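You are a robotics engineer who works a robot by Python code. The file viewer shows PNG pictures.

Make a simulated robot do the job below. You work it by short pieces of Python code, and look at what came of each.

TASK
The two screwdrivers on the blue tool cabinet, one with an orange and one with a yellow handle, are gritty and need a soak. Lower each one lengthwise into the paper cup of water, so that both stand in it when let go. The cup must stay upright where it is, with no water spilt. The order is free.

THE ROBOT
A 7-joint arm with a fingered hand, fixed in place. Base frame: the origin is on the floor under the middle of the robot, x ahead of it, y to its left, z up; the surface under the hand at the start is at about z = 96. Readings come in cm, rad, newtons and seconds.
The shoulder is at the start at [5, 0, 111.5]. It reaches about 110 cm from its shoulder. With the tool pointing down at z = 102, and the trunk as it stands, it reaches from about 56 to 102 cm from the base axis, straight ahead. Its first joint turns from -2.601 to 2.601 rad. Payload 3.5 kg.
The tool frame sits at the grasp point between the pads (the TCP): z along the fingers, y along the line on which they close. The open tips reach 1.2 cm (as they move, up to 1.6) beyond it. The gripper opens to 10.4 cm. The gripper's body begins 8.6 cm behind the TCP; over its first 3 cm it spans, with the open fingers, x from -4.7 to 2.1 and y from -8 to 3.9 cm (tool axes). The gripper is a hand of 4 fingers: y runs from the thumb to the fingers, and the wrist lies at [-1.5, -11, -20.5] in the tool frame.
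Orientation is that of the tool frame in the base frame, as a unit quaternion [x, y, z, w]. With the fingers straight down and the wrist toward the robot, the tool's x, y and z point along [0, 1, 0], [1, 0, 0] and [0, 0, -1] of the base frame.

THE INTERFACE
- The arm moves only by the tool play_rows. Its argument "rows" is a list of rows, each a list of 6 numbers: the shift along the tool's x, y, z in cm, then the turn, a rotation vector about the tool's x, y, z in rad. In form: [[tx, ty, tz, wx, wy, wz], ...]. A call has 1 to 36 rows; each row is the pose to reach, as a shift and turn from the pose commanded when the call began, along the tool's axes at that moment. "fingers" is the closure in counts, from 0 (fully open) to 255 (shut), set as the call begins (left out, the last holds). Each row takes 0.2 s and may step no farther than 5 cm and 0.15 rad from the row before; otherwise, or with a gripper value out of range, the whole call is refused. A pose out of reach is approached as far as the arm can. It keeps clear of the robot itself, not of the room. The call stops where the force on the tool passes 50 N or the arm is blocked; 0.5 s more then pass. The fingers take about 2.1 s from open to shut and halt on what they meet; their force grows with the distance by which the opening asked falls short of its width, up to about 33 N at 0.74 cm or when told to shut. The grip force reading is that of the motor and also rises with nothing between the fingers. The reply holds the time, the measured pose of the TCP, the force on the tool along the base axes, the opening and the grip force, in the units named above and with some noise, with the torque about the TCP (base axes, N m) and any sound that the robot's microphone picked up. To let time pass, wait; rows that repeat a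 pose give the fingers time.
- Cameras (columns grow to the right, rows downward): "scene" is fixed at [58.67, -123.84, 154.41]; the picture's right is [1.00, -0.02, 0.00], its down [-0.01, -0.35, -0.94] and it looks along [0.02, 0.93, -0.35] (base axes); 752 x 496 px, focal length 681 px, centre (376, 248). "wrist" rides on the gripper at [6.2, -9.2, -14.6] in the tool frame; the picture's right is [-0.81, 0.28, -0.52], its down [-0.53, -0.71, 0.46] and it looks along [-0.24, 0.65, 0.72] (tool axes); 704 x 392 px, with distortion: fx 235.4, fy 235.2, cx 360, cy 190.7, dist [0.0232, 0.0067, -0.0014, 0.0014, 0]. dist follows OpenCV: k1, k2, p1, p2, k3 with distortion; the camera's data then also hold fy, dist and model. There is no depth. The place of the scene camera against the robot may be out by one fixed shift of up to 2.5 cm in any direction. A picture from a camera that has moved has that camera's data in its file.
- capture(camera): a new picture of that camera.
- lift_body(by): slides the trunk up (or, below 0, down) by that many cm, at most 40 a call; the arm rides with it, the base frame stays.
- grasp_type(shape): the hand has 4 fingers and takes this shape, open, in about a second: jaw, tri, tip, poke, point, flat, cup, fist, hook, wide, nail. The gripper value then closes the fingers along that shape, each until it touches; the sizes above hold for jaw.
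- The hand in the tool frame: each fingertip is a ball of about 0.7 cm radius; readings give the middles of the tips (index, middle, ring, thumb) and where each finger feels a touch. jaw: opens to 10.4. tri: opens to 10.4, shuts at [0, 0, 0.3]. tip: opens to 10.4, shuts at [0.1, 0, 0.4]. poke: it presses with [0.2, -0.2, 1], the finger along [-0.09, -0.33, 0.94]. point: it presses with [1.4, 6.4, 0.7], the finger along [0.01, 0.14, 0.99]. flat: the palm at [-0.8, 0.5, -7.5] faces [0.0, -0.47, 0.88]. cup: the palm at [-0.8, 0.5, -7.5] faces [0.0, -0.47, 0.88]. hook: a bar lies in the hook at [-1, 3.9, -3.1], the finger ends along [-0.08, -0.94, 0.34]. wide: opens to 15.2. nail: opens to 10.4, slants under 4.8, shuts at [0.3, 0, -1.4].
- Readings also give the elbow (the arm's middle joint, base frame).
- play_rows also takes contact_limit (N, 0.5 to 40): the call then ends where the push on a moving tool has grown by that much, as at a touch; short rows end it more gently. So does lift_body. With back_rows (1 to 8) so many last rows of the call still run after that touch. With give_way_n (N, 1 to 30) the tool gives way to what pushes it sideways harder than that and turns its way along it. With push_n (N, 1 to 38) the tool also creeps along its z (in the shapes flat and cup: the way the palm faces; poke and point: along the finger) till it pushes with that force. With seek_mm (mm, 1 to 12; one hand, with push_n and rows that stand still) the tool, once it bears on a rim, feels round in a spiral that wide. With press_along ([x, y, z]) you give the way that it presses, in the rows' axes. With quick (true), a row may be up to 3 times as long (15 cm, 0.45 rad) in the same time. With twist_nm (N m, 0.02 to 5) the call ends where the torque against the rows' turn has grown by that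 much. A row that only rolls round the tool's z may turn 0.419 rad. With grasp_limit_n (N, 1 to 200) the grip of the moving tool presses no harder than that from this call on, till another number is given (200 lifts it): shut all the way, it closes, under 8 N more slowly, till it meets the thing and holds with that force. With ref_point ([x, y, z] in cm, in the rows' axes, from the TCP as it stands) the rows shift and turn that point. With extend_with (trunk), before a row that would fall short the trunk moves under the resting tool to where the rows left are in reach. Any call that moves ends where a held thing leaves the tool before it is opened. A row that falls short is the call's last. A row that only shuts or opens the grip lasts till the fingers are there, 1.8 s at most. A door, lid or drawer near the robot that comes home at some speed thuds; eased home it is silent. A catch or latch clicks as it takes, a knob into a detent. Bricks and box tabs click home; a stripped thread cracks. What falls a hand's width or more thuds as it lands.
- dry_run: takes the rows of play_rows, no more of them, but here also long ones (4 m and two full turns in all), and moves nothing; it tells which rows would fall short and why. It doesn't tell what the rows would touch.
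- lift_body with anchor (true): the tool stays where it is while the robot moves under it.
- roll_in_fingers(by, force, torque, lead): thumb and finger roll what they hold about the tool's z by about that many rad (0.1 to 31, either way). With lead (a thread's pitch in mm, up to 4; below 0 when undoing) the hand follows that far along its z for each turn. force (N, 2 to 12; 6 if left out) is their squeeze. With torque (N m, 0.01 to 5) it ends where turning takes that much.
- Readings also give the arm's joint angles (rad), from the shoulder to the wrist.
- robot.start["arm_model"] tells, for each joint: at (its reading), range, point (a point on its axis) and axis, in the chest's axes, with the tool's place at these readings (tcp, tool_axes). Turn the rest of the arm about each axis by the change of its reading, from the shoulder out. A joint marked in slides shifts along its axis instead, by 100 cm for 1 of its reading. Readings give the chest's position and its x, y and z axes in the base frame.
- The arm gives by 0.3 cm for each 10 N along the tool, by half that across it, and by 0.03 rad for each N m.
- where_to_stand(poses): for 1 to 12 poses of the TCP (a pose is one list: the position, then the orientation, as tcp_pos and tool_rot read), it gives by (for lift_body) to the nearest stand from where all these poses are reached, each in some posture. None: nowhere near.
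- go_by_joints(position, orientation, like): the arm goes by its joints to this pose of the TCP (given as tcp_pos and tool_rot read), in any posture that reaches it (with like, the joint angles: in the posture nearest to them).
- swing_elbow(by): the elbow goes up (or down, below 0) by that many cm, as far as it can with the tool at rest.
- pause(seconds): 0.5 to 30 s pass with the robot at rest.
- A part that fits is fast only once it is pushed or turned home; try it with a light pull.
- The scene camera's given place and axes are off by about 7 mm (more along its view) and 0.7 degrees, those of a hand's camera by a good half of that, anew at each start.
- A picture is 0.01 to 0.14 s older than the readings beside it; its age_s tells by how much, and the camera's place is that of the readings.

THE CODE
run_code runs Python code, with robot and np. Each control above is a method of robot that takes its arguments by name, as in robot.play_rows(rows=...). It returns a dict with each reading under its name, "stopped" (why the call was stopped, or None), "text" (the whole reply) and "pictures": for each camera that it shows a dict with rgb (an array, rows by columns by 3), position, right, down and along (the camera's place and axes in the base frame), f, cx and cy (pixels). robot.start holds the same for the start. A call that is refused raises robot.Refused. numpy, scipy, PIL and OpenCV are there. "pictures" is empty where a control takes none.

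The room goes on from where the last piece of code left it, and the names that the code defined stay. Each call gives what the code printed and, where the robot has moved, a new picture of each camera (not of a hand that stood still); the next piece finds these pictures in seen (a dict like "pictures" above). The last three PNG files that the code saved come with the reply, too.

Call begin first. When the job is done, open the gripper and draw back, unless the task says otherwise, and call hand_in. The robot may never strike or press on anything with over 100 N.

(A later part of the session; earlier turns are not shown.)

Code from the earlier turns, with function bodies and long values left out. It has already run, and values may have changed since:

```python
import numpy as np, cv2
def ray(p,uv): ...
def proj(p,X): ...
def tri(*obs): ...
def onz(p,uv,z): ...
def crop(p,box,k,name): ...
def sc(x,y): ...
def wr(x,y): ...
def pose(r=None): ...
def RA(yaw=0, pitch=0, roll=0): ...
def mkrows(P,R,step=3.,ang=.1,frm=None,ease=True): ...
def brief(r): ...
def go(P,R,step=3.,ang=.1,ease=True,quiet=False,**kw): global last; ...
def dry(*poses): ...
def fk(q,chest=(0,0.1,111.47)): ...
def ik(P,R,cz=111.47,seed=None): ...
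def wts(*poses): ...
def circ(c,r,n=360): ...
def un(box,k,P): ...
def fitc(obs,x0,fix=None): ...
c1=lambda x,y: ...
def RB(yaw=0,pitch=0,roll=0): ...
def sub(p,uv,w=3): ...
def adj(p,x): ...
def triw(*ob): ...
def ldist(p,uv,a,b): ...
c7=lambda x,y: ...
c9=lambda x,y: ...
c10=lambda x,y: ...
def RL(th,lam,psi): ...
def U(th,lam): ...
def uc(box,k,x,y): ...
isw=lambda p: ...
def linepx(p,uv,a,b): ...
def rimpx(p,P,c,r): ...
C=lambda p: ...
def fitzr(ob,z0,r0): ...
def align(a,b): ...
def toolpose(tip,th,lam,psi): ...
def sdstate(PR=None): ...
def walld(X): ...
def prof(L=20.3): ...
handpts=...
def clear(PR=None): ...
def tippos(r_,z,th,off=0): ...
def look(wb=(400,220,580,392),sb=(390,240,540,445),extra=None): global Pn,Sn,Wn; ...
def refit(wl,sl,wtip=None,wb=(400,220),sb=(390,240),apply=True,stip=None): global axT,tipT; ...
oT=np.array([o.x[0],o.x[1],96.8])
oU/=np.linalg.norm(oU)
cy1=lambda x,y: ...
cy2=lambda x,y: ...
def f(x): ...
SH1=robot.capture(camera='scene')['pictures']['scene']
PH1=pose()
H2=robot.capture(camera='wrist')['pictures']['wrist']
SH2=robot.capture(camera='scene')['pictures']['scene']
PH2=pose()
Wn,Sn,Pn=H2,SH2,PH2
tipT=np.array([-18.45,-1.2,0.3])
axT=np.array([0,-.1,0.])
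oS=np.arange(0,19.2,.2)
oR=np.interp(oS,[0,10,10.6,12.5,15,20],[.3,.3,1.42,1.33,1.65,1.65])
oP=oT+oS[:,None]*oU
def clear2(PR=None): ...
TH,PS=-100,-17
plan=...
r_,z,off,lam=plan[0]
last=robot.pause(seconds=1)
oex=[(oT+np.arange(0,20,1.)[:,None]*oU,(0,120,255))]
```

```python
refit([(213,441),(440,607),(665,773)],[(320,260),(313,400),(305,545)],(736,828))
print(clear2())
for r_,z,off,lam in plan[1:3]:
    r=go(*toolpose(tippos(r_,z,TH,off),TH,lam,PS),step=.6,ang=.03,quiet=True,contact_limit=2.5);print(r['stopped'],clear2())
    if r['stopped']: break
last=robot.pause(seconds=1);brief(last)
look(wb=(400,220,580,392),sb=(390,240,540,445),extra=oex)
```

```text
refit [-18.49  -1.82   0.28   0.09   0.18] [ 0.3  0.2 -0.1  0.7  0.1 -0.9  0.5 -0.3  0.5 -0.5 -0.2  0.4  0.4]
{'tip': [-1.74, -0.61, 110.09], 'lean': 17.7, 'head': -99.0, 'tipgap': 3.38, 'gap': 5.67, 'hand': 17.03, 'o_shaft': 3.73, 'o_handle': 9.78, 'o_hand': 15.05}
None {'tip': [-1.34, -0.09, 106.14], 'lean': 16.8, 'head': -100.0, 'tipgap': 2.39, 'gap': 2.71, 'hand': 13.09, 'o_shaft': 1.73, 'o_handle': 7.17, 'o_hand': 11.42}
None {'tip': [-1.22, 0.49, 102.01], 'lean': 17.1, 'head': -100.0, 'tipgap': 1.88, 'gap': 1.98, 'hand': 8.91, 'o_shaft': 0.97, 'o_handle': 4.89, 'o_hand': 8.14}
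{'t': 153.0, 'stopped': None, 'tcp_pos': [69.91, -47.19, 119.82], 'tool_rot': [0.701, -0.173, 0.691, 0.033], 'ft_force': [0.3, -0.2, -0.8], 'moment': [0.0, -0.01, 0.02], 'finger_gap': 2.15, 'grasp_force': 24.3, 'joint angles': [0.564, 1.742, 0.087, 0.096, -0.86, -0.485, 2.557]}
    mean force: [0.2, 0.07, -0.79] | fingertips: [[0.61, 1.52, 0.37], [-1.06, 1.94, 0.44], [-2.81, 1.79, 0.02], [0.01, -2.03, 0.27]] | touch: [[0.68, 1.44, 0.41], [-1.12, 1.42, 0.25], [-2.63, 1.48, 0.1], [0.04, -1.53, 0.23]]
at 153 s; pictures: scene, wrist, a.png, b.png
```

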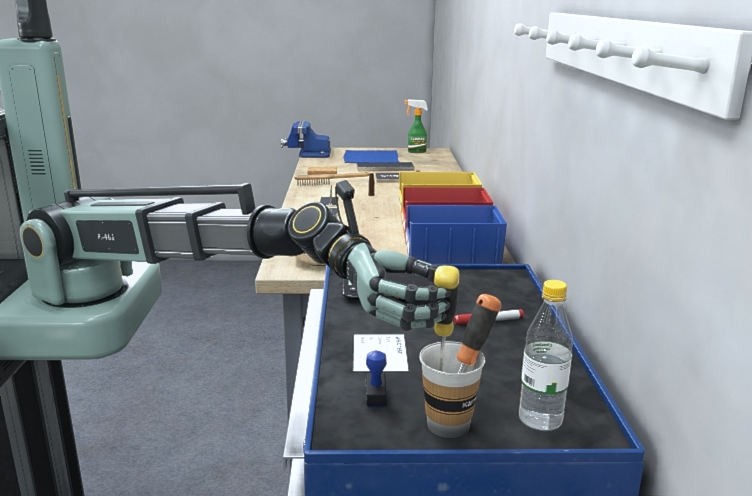

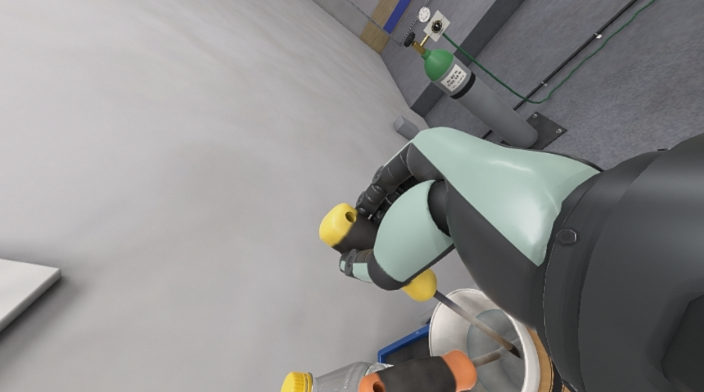

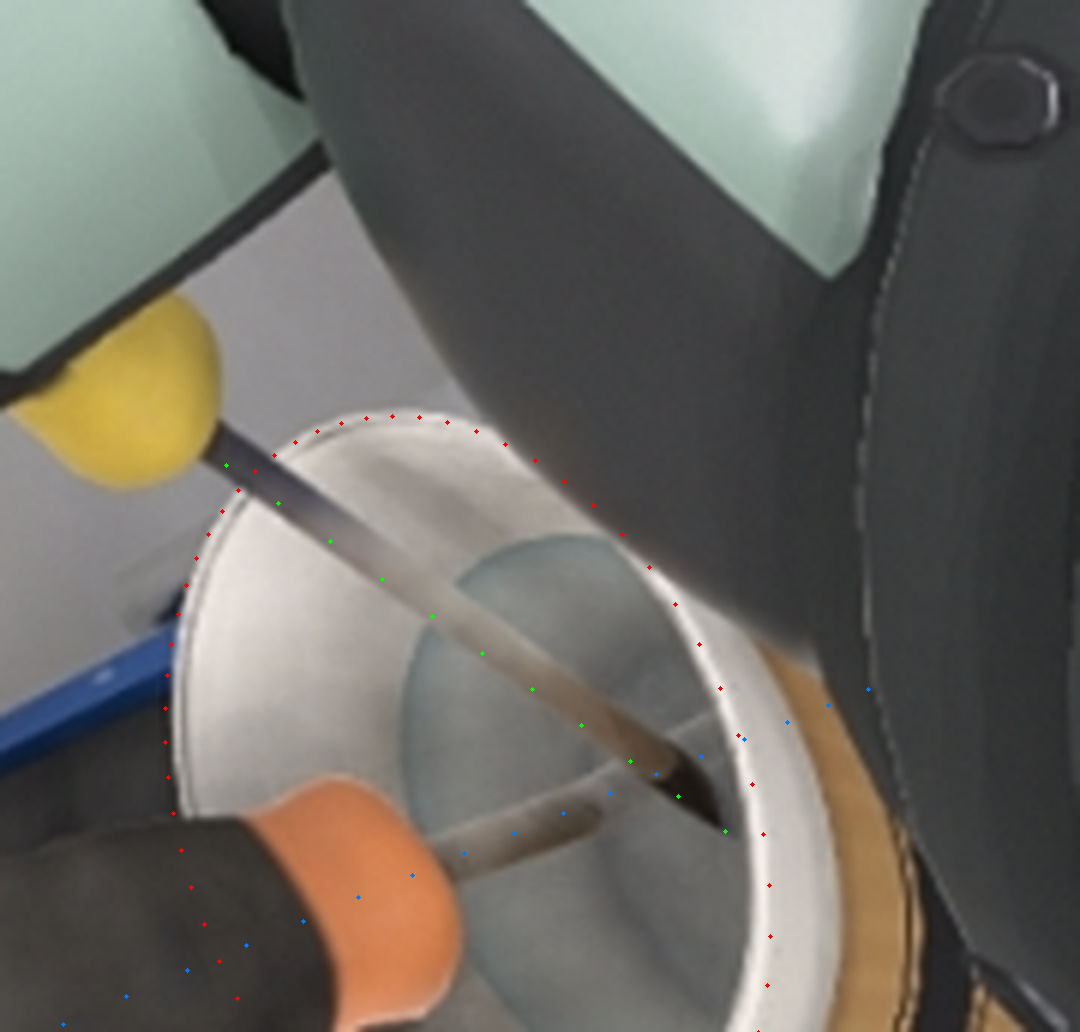

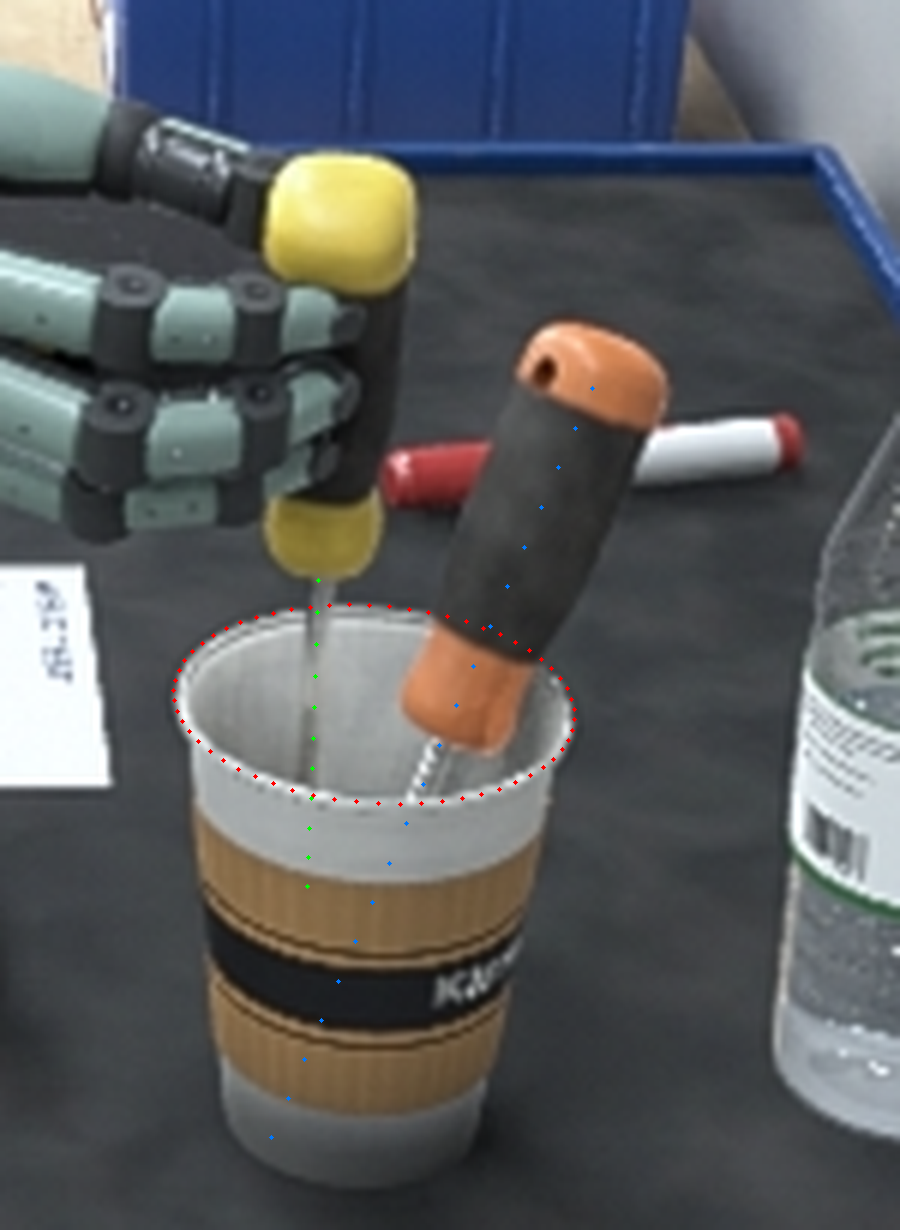

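```python
t_prev,a_prev=tipT.copy(),axT.copy()
refit([(213,441),(440,607),(665,773)],[(322,585),(316,670),(310,770)],(733,828))
tipT=(tipT*1.3+t_prev)/2.3;axT=(axT*1.3+a_prev)/2.3;print(tipT,axT,clear2())
for r_,z,off,lam in plan[3:5]:
    r=go(*toolpose(tippos(r_,z,TH,off),TH,lam,PS),step=.35,ang=.02,quiet=True,contact_limit=2);print(r['stopped'],clear2())
    if r['stopped']: break
last=robot.pause(seconds=1);brief(last)
look(wb=(380,220,560,392),sb=(390,240,540,445),extra=oex)
```

```text
refit [-18.62  -1.68   0.23   0.28   0.28] [ 0.7  0.6  0.3  1.1  0.4 -0.1  0.1 -0.8 -0.9  0.1 -0.   1.3  0.7]
[-18.56276894  -1.74040659   0.25201711] [0.         0.19429192 0.23856871] {'tip': [-1.27, 0.45, 101.95], 'lean': 17.2, 'head': -99.0, 'tipgap': 1.84, 'gap': 1.92, 'hand': 8.93, 'o_shaft': 0.97, 'o_handle': 4.91, 'o_hand': 8.15}
None {'tip': [-0.8, 1.57, 98.85], 'lean': 18.7, 'head': -100.0, 'tipgap': 1.04, 'gap': 1.59, 'hand': 5.56, 'o_shaft': 0.79, 'o_handle': 2.89, 'o_hand': 5.85}
None {'tip': [-0.7, 2.03, 97.54], 'lean': 20.0, 'head': -100.0, 'tipgap': 0.48, 'gap': 0.75, 'hand': 4.08, 'o_shaft': 0.75, 'o_handle': 2.05, 'o_hand': 5.2}
{'t': 158.8, 'stopped': None, 'tcp_pos': [70.17, -46.43, 115.13], 'tool_rot': [0.696, -0.189, 0.693, 0.015], 'ft_force': [-0.5, 0.4, 0.0], 'moment': [-0.03, -0.01, 0.0], 'finger_gap': 2.15, 'grasp_force': 24.1, 'joint angles': [0.552, 1.674, 0.084, 0.093, -0.923, -0.463, 2.681]}
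    mean force: [0.1, -0.01, -0.84] | fingertips: [[0.61, 1.52, 0.37], [-1.06, 1.94, 0.44], [-2.81, 1.79, 0.02], [0.01, -2.03, 0.27]] | touch: [[0.7, 1.43, 0.48], [-1.1, 1.47, 0.3], [-2.85, 1.42, 0.01], [0.01, -1.64, 0.26]]
at 159 s; pictures: scene, wrist, a.png, b.png
```

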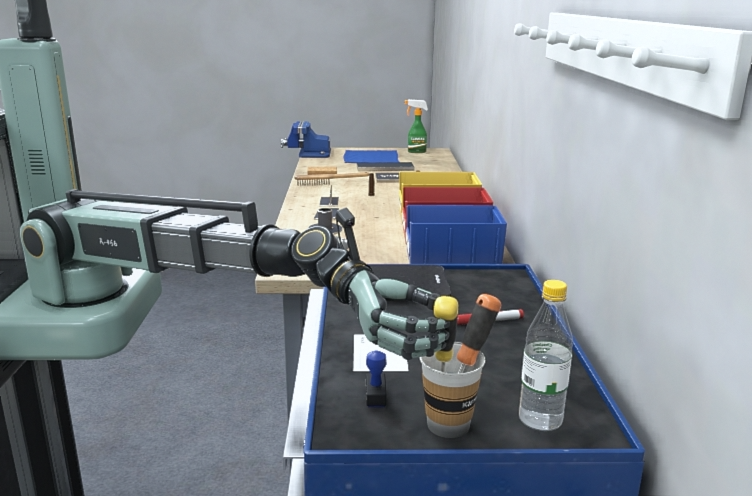

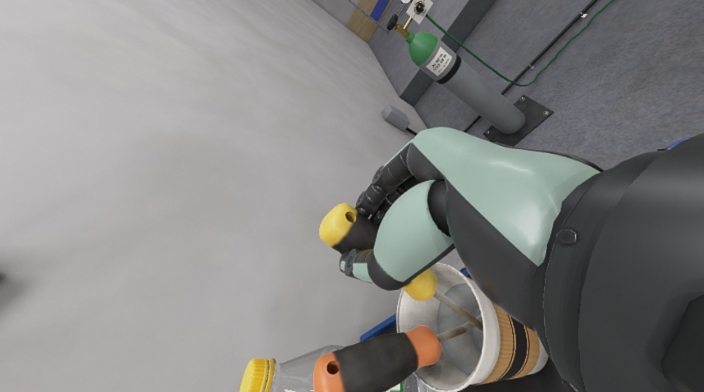

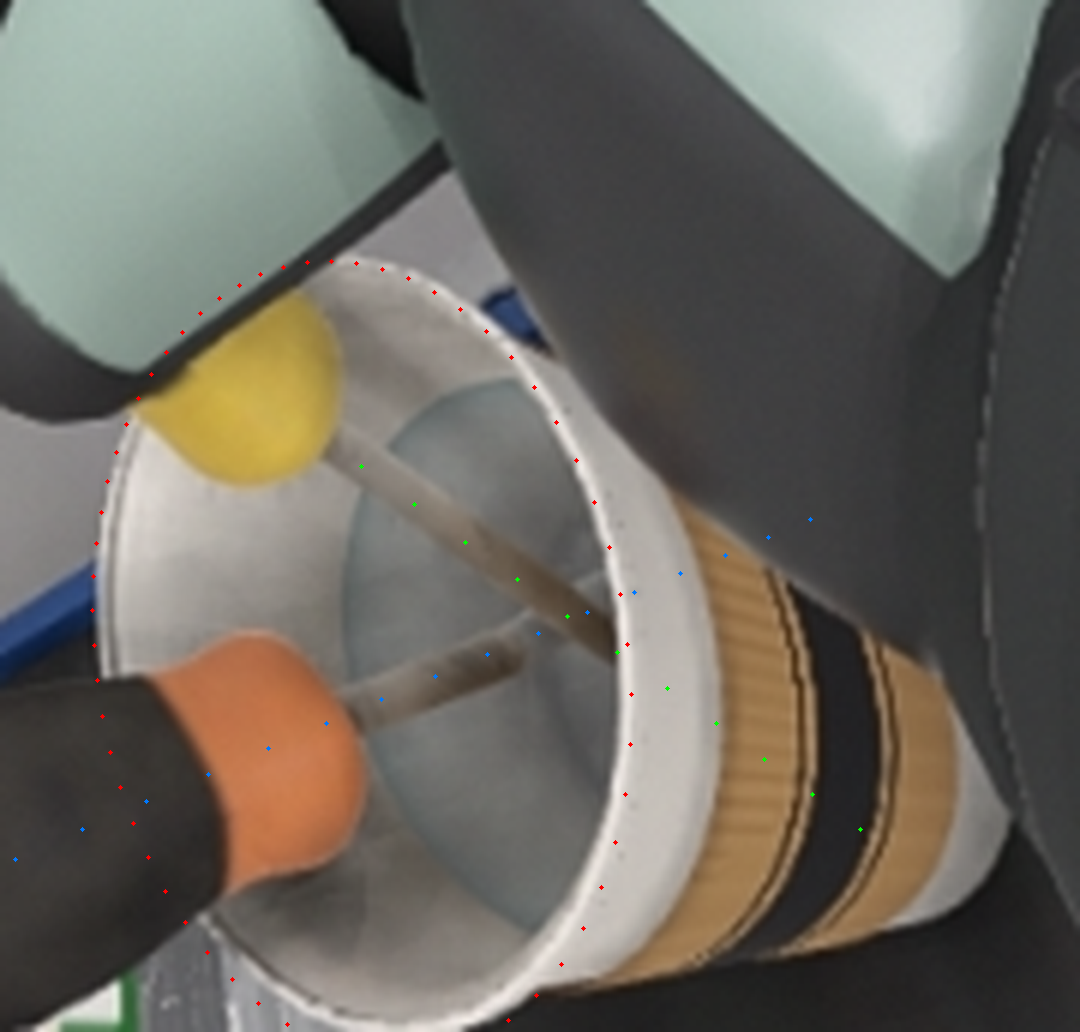

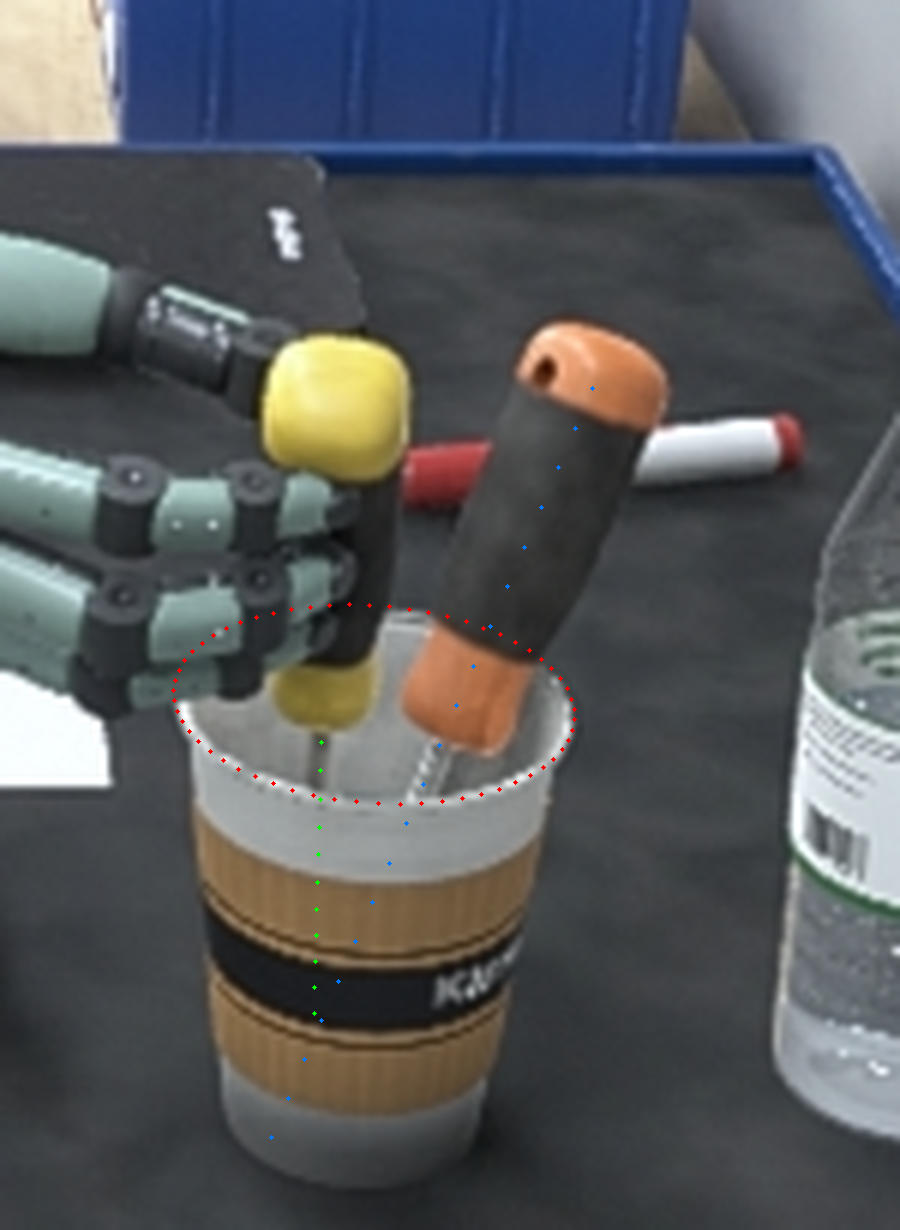

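```python
r=go(*toolpose(tippos(-1.9,96.6,TH,-.9),TH,20.3,PS),step=.07,ang=.02,ease=False,contact_limit=1.5);print(clear2())
last=robot.pause(seconds=2);brief(last);print(clear2())
look(wb=(380,220,560,392),sb=(390,240,540,445),extra=oex)
```

```text
{'t': 162.0, 'stopped': None, 'tcp_pos': [70.41, -46.75, 114.52], 'tool_rot': [0.694, -0.194, 0.693, 0.016], 'ft_force': [0.9, -0.1, -0.4], 'moment': [-0.02, -0.02, -0.01], 'finger_gap': 2.15, 'grasp_force': 24.5, 'joint angles': [0.55, 1.662, 0.084, 0.093, -0.944, -0.466, 2.71]}
    fingertips: [[0.61, 1.52, 0.37], [-1.06, 1.94, 0.44], [-2.81, 1.79, 0.02], [0.01, -2.03, 0.27]] | touch: [[0.72, 1.41, 0.48], [-1.05, 1.54, 0.27], [-2.78, 1.34, 0.02], [0.01, -1.64, 0.33]] | joints allow a turn about the tool's z of: [2.269, -0.349]
{'tip': [-0.37, 1.79, 96.97], 'lean': 20.4, 'head': -101.0, 'tipgap': 0.72, 'gap': 0.43, 'hand': 3.53, 'o_shaft': 0.27, 'o_handle': 1.8, 'o_hand': 4.92}
{'t': 164.0, 'stopped': None, 'tcp_pos': [70.34, -46.81, 114.26], 'tool_rot': [0.694, -0.194, 0.693, 0.016], 'ft_force': [0.5, 0.5, -0.5], 'moment': [-0.04, 0.03, 0.0], 'finger_gap': 2.15, 'grasp_force': 24.2, 'joint angles': [0.55, 1.66, 0.086, 0.094, -0.946, -0.466, 2.712]}
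    mean force: [0.03, 0.04, -0.86] | fingertips: [[0.61, 1.52, 0.37], [-1.02, 1.97, 0.36], [-2.9, 1.93, 0.11], [-0.04, -1.98, 0.21]] | touch: [[0.73, 1.38, 0.48], [-1.05, 1.7, 0.31], [-2.81, 1.4, 0.03], [-0.15, -1.59, 0.34]]
{'tip': [-0.44, 1.73, 96.71], 'lean': 20.4, 'head': -101.0, 'tipgap': 0.73, 'gap': 0.27, 'hand': 3.31, 'o_shaft': 0.24, 'o_handle': 1.81, 'o_hand': 4.88}
at 164 s; pictures: scene, wrist, a.png, b.png
```

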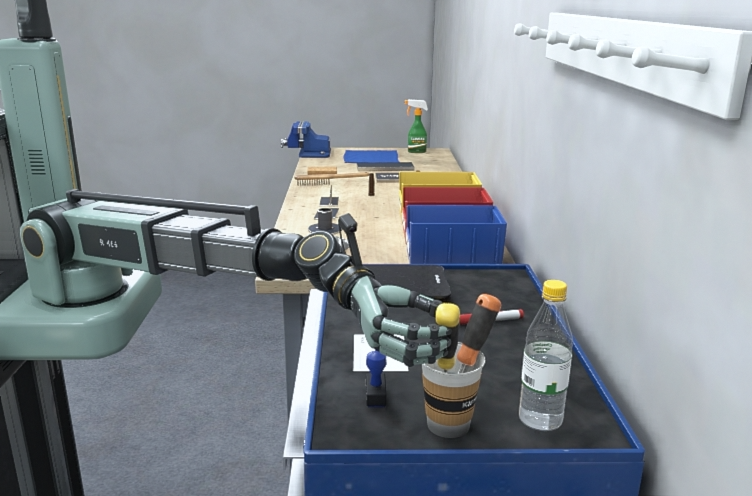

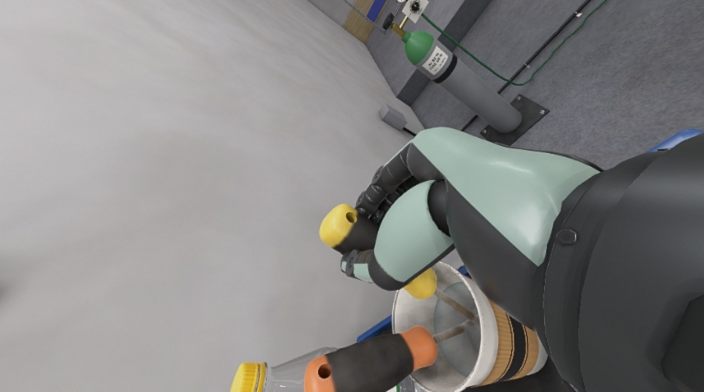

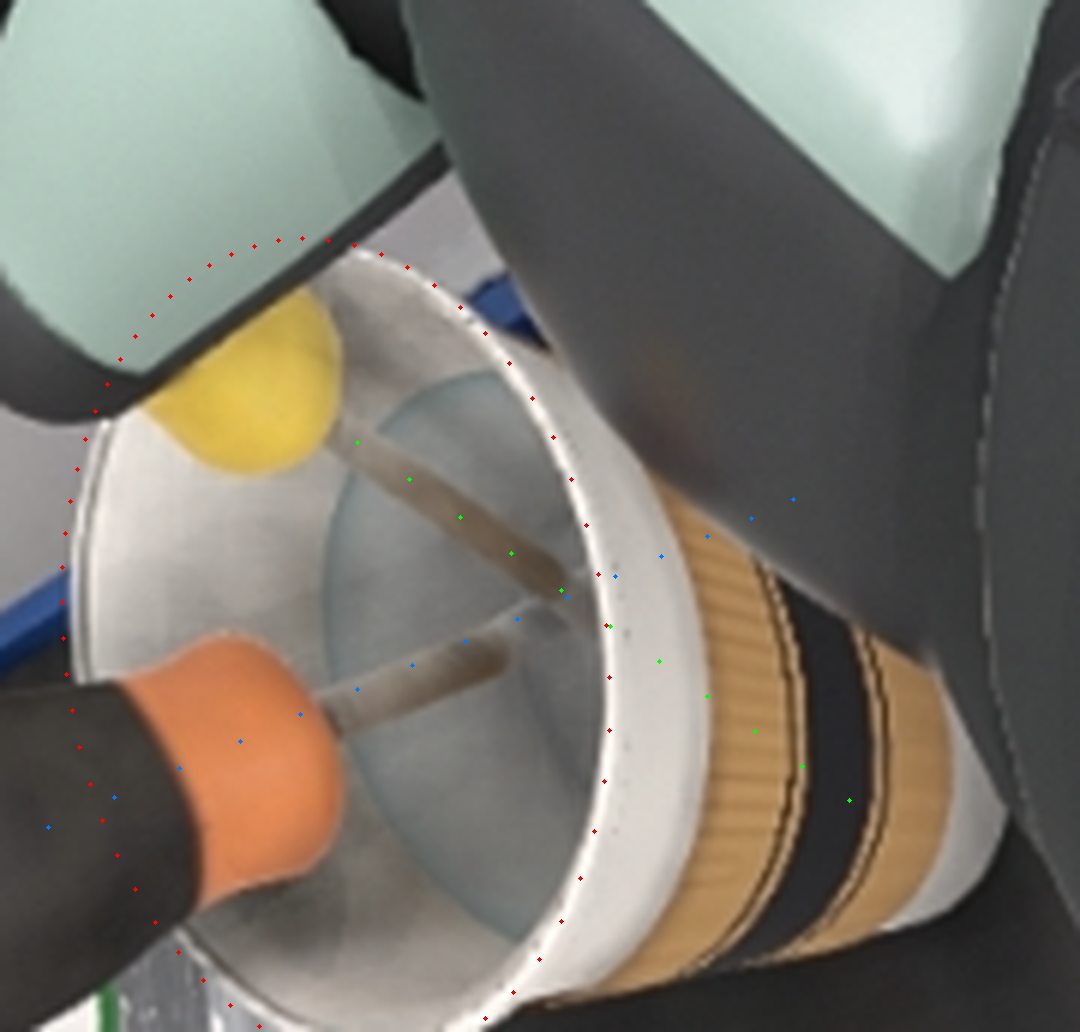

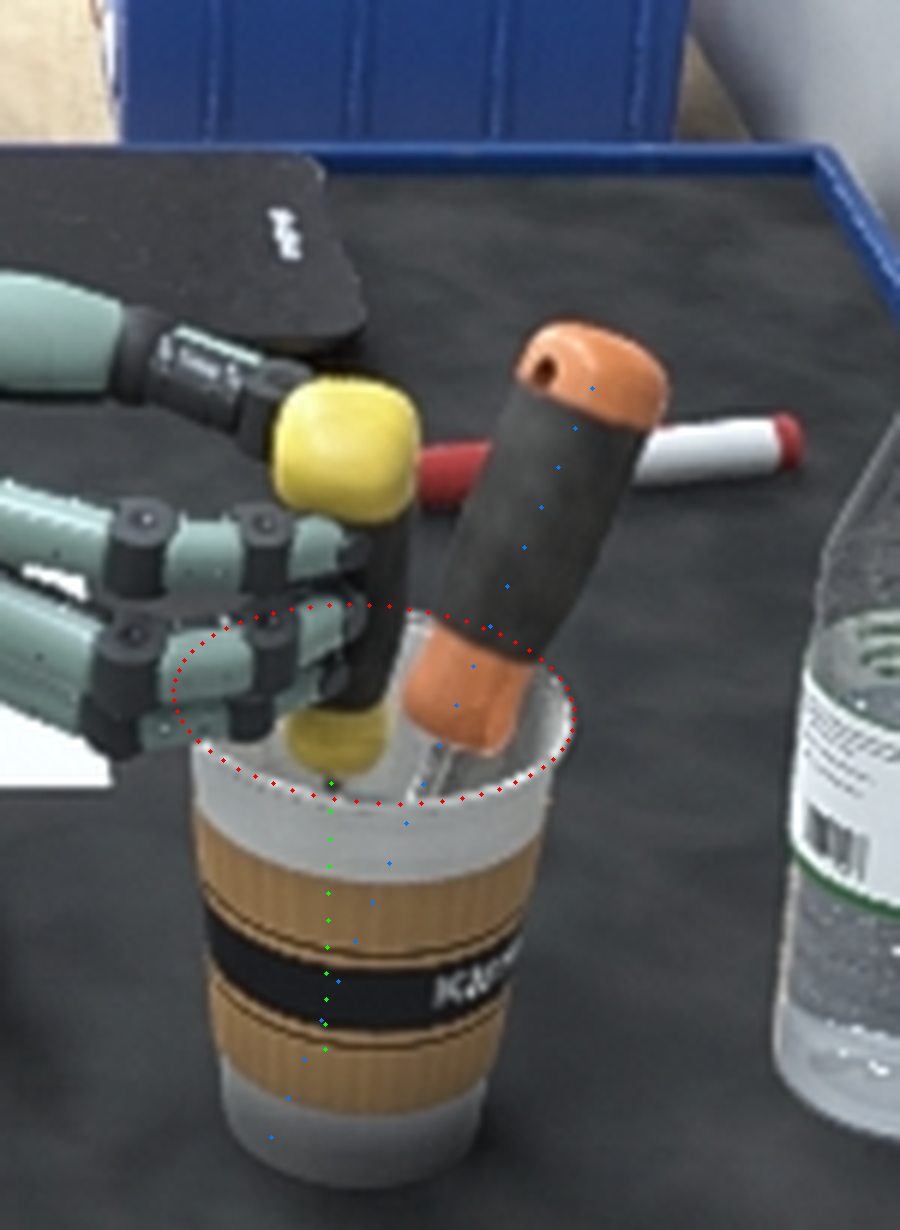

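```python
refit([(340,430),(450,508),(555,584)],[(333,780)],wb=(380,220))
print(clear2())
t,u=sdstate()
print('water entry',ldist(C(Wn),uc((380,220),6,560,588),t,t+u),'orange entry',ldist(C(Wn),uc((380,220),6,500,653),oT,oT+oU))
rimN=un((380,220),6,[(102,425),(78,510),(70,600),(76,680),(178,935),(230,990),(365,248),(420,270),(470,305)])
print('rim',fitc([(C(Wn),rimN)],[72,-42.4,107.2,4.55],{2:107.25,3:4.55}))
for lam in (20,21,22,23): print(lam,clear2(toolpose(tippos(-2.1,96.6,TH,-.9),TH,lam,PS)))
```

```text
refit [-18.56  -1.65   0.32   0.17   0.26] [-0.2  0.1  0.1  0.  -0.   0.1  0.1 -0.1  0.1]
{'tip': [-0.4, 1.63, 96.68], 'lean': 20.0, 'head': -101.0, 'tipgap': 0.84, 'gap': 0.26, 'hand': 3.31, 'o_shaft': 0.17, 'o_handle': 1.81, 'o_hand': 4.88}
water entry (-0.0, [71.39, -42.79, 102.27]) orange entry (-0.28, [72.6, -42.58, 102.59])
rim (array([ 72.  , -42.33, 107.25,   4.55]), np.float64(0.033))
20 {'tip': [-0.52, 2.22, 96.6], 'lean': 20.0, 'head': -100.0, 'tipgap': 0.22, 'gap': 0.7, 'hand': 3.1, 'o_shaft': 0.57, 'o_handle': 1.43, 'o_hand': 4.52}
21 {'tip': [-0.52, 2.22, 96.6], 'lean': 21.0, 'head': -100.0, 'tipgap': 0.22, 'gap': 0.51, 'hand': 3.03, 'o_shaft': 0.52, 'o_handle': 1.55, 'o_hand': 4.7}
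22 {'tip': [-0.52, 2.22, 96.6], 'lean': 22.0, 'head': -100.0, 'tipgap': 0.22, 'gap': 0.31, 'hand': 2.97, 'o_shaft': 0.47, 'o_handle': 1.67, 'o_hand': 4.88}
23 {'tip': [-0.52, 2.22, 96.6], 'lean': 23.0, 'head': -100.0, 'tipgap': 0.22, 'gap': 0.11, 'hand': 2.93, 'o_shaft': 0.43, 'o_handle': 1.8, 'o_hand': 5.06}
at 164 s; pictures: none, as the robot has not moved
```

```python
r=go(*toolpose(tippos(-1.95,96.7,TH,-.95),TH,20.7,PS),step=.1,ang=.01,ease=False,quiet=True,contact_limit=1.5);print(r['stopped'],clear2())
last=robot.pause(seconds=1.5);print(last['mean force'],last['moment'],clear2())
P,R=pose()
r=go(P+[0,0,-.4],R,step=.05,ang=.01,ease=False,contact_limit=1.5);print(clear2())
last=robot.pause(seconds=2);brief(last);print(clear2())
look(wb=(380,220,560,392),sb=(390,240,540,445),extra=oex)
```

```text
None {'tip': [-0.71, 2.2, 96.84], 'lean': 20.6, 'head': -99.0, 'tipgap': 0.23, 'gap': 0.54, 'hand': 3.3, 'o_shaft': 0.69, 'o_handle': 1.7, 'o_hand': 4.84}
[0.01, -0.22, -0.72] [-0.02, 0.01, -0.02] {'tip': [-0.7, 2.2, 96.84], 'lean': 20.6, 'head': -99.0, 'tipgap': 0.23, 'gap': 0.55, 'hand': 3.3, 'o_shaft': 0.68, 'o_handle': 1.69, 'o_hand': 4.83}
{'t': 168.6, 'stopped': None, 'tcp_pos': [70.3, -46.41, 113.92], 'tool_rot': [0.698, -0.195, 0.689, 0.011], 'ft_force': [-0.7, -0.5, 0.9], 'moment': [-0.01, 0.0, -0.01], 'finger_gap': 2.13, 'grasp_force': 24.0, 'joint angles': [0.552, 1.658, 0.084, 0.093, -0.916, -0.464, 2.683]}
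    fingertips: [[0.61, 1.52, 0.37], [-1.1, 2.06, 0.36], [-2.82, 1.89, 0.13], [-0.02, -1.97, 0.28]] | touch: [[0.65, 1.48, 0.53], [-1.05, 1.69, 0.37], [-2.76, 1.42, 0.03], [-0.11, -1.63, 0.33]] | joints allow a turn about the tool's z of: [2.269, -0.349]
{'tip': [-0.65, 2.21, 96.39], 'lean': 20.5, 'head': -99.0, 'tipgap': 0.21, 'gap': 0.5, 'hand': 2.87, 'o_shaft': 0.58, 'o_handle': 1.5, 'o_hand': 4.55}
{'t': 170.6, 'stopped': None, 'tcp_pos': [70.28, -46.43, 113.87], 'tool_rot': [0.698, -0.195, 0.689, 0.011], 'ft_force': [-0.1, 0.9, -0.5], 'moment': [-0.06, 0.03, -0.02], 'finger_gap': 2.13, 'grasp_force': 24.2, 'joint angles': [0.552, 1.656, 0.084, 0.093, -0.916, -0.463, 2.683]}
    mean force: [-0.1, -0.05, -0.5] | fingertips: [[0.61, 1.52, 0.37], [-1.1, 2.06, 0.36], [-2.81, 1.75, 0.13], [0.1, -1.97, 0.28]] | touch: [[0.68, 1.4, 0.43], [-1.05, 1.61, 0.24], [-2.71, 1.45, -0.03], [0.06, -1.64, 0.32]]
{'tip': [-0.67, 2.19, 96.34], 'lean': 20.5, 'head': -99.0, 'tipgap': 0.23, 'gap': 0.46, 'hand': 2.83, 'o_shaft': 0.58, 'o_handle': 1.52, 'o_hand': 4.55}
at 171 s; pictures: scene, wrist, a.png, b.png
```

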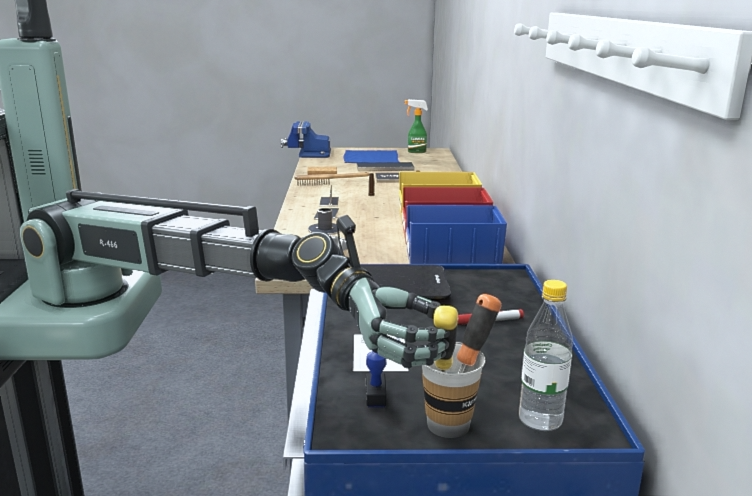

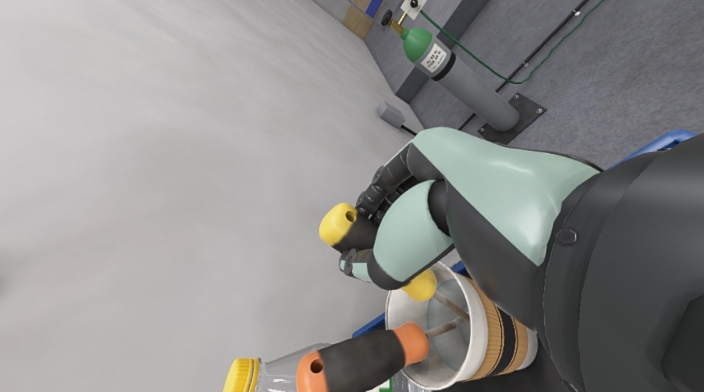

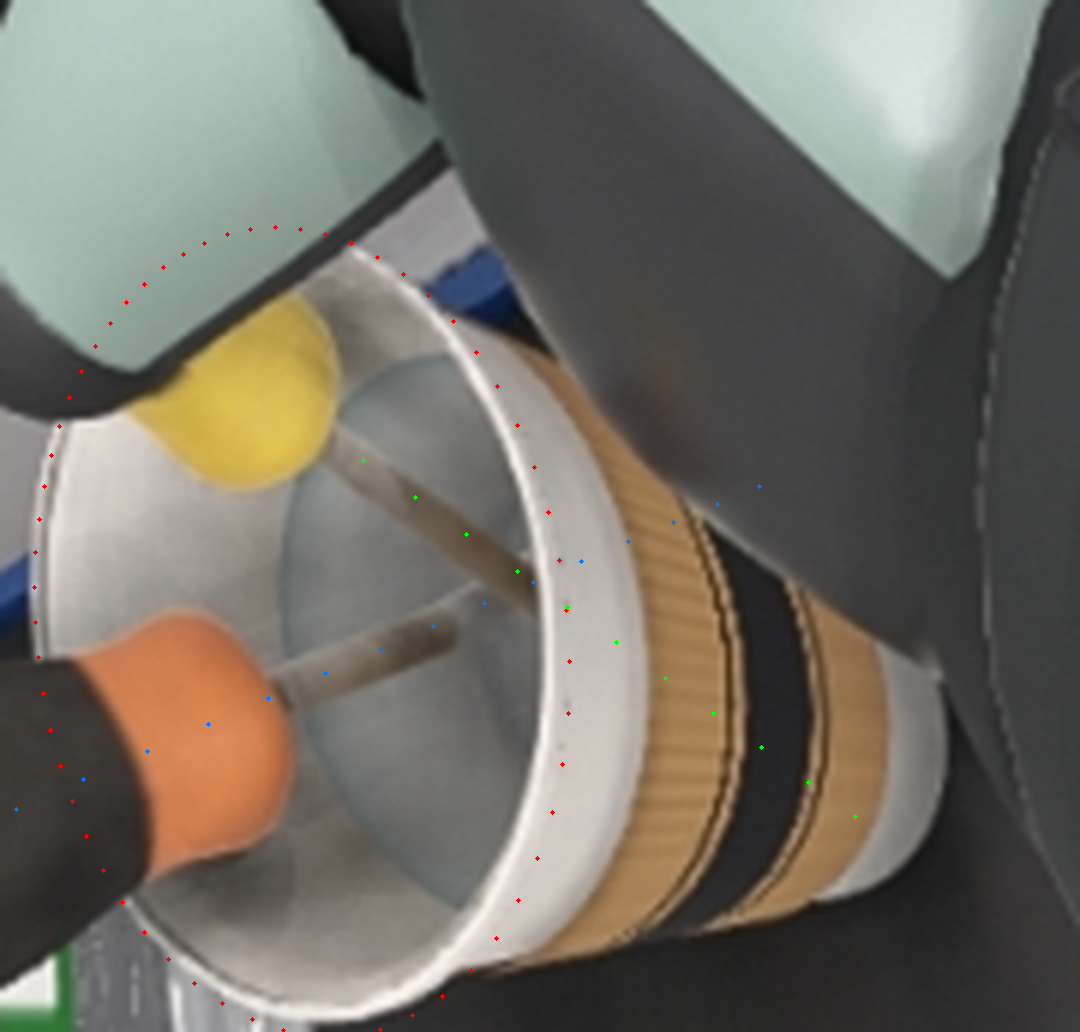

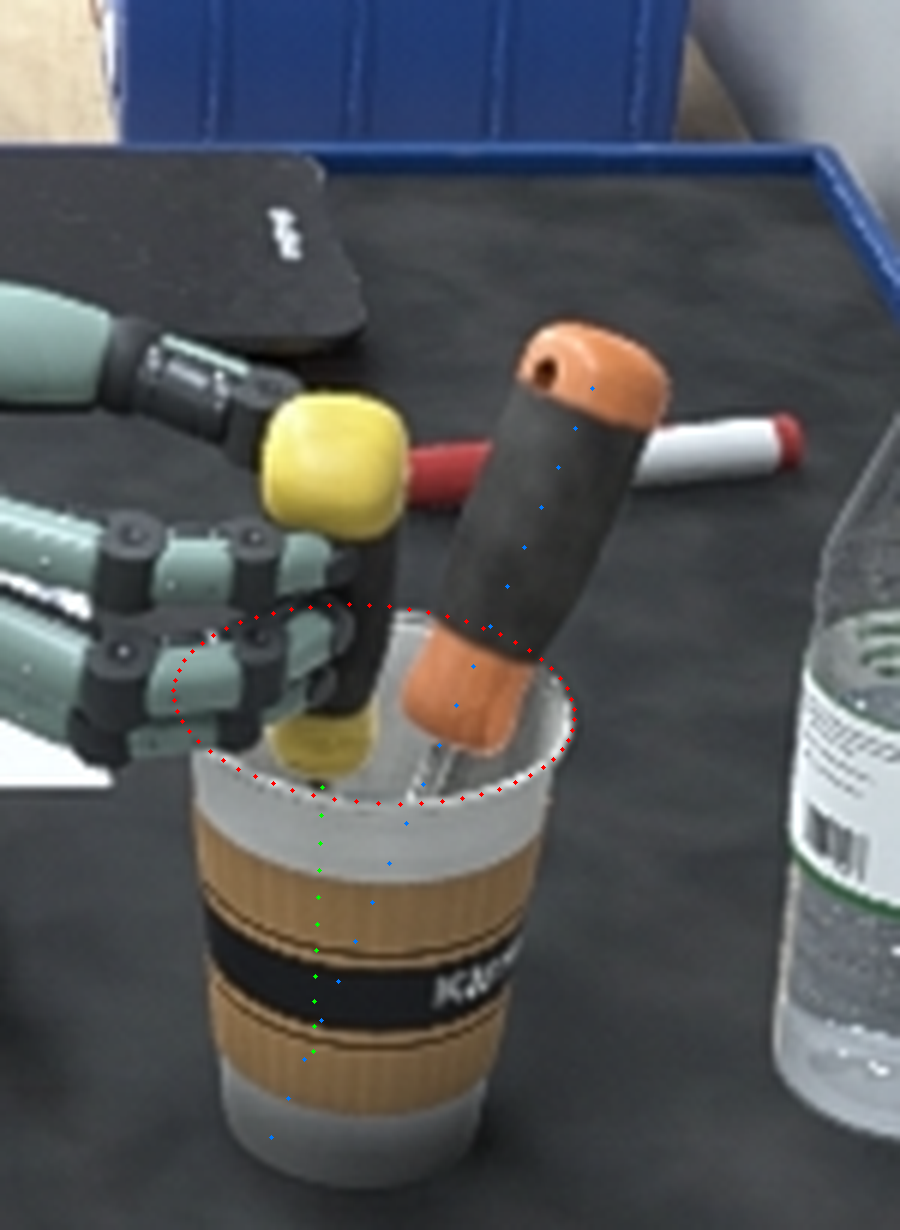

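```python
last=robot.play_rows(rows=[[0]*6]*4,grasp_limit_n=4);brief(last)
last=robot.play_rows(rows=[[0]*6]*5,fingers=174);brief(last)
last=robot.pause(seconds=1);brief(last);look(wb=(300,190,560,392),extra=oex)
```

```text
{'t': 172.0, 'stopped': None, 'tcp_pos': [70.28, -46.42, 113.87], 'tool_rot': [0.698, -0.196, 0.689, 0.01], 'ft_force': [0.4, -0.1, -0.8], 'moment': [0.01, -0.02, 0.0], 'finger_gap': 2.54, 'grasp_force': 4.2, 'joint angles': [0.552, 1.658, 0.084, 0.093, -0.915, -0.464, 2.683]}
    mean force: [-0.12, -0.22, -0.5] | fingertips: [[0.57, 1.58, 0.35], [-1.1, 2.06, 0.36], [-2.83, 1.88, 0.05], [-0.08, -2.18, 0.33]] | touch: [[0.8, 1.38, 0.28], [-1.11, 1.49, 0.39], [-2.74, 1.3, 0.01], [-0.01, -1.7, 0.3]] | joints allow a turn about the tool's z of: [2.269, -0.349]
{'t': 174.0, 'stopped': None, 'tcp_pos': [70.27, -46.43, 113.88], 'tool_rot': [0.698, -0.196, 0.689, 0.01], 'ft_force': [0.5, -0.4, -1.0], 'moment': [-0.05, 0.01, -0.01], 'finger_gap': 3.2, 'grasp_force': 0.0, 'joint angles': [0.552, 1.658, 0.084, 0.093, -0.915, -0.464, 2.683]}
    mean force: [-0.16, -0.21, -0.48] | fingertips: [[0.62, 2.01, 0.42], [-1.11, 2.42, 0.39], [-2.82, 2.28, 0.15], [-0.01, -2.68, 0.24]] | touch: [[0.74, 1.81, 0.39], [-0.94, 1.8, 0.42], -, -] | joints allow a turn about the tool's z of: [2.269, -0.349]
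{'t': 175.1, 'stopped': None, 'tcp_pos': [70.28, -46.43, 113.88], 'tool_rot': [0.698, -0.195, 0.689, 0.011], 'ft_force': [-0.4, -0.6, -0.5], 'moment': [-0.01, 0.02, -0.01], 'finger_gap': 3.24, 'grasp_force': 0.1, 'joint angles': [0.552, 1.658, 0.084, 0.093, -0.915, -0.464, 2.683]}
    mean force: [-0.01, -0.17, -0.18] | fingertips: [[0.6, 1.93, 0.37], [-1.11, 2.42, 0.39], [-2.82, 2.28, 0.15], [-0.01, -2.68, 0.24]] | touch: [[0.73, 1.73, 0.38], [-1.1, 1.79, 0.29], -, -]
at 175 s; pictures: scene, wrist, a.png, b.png
```

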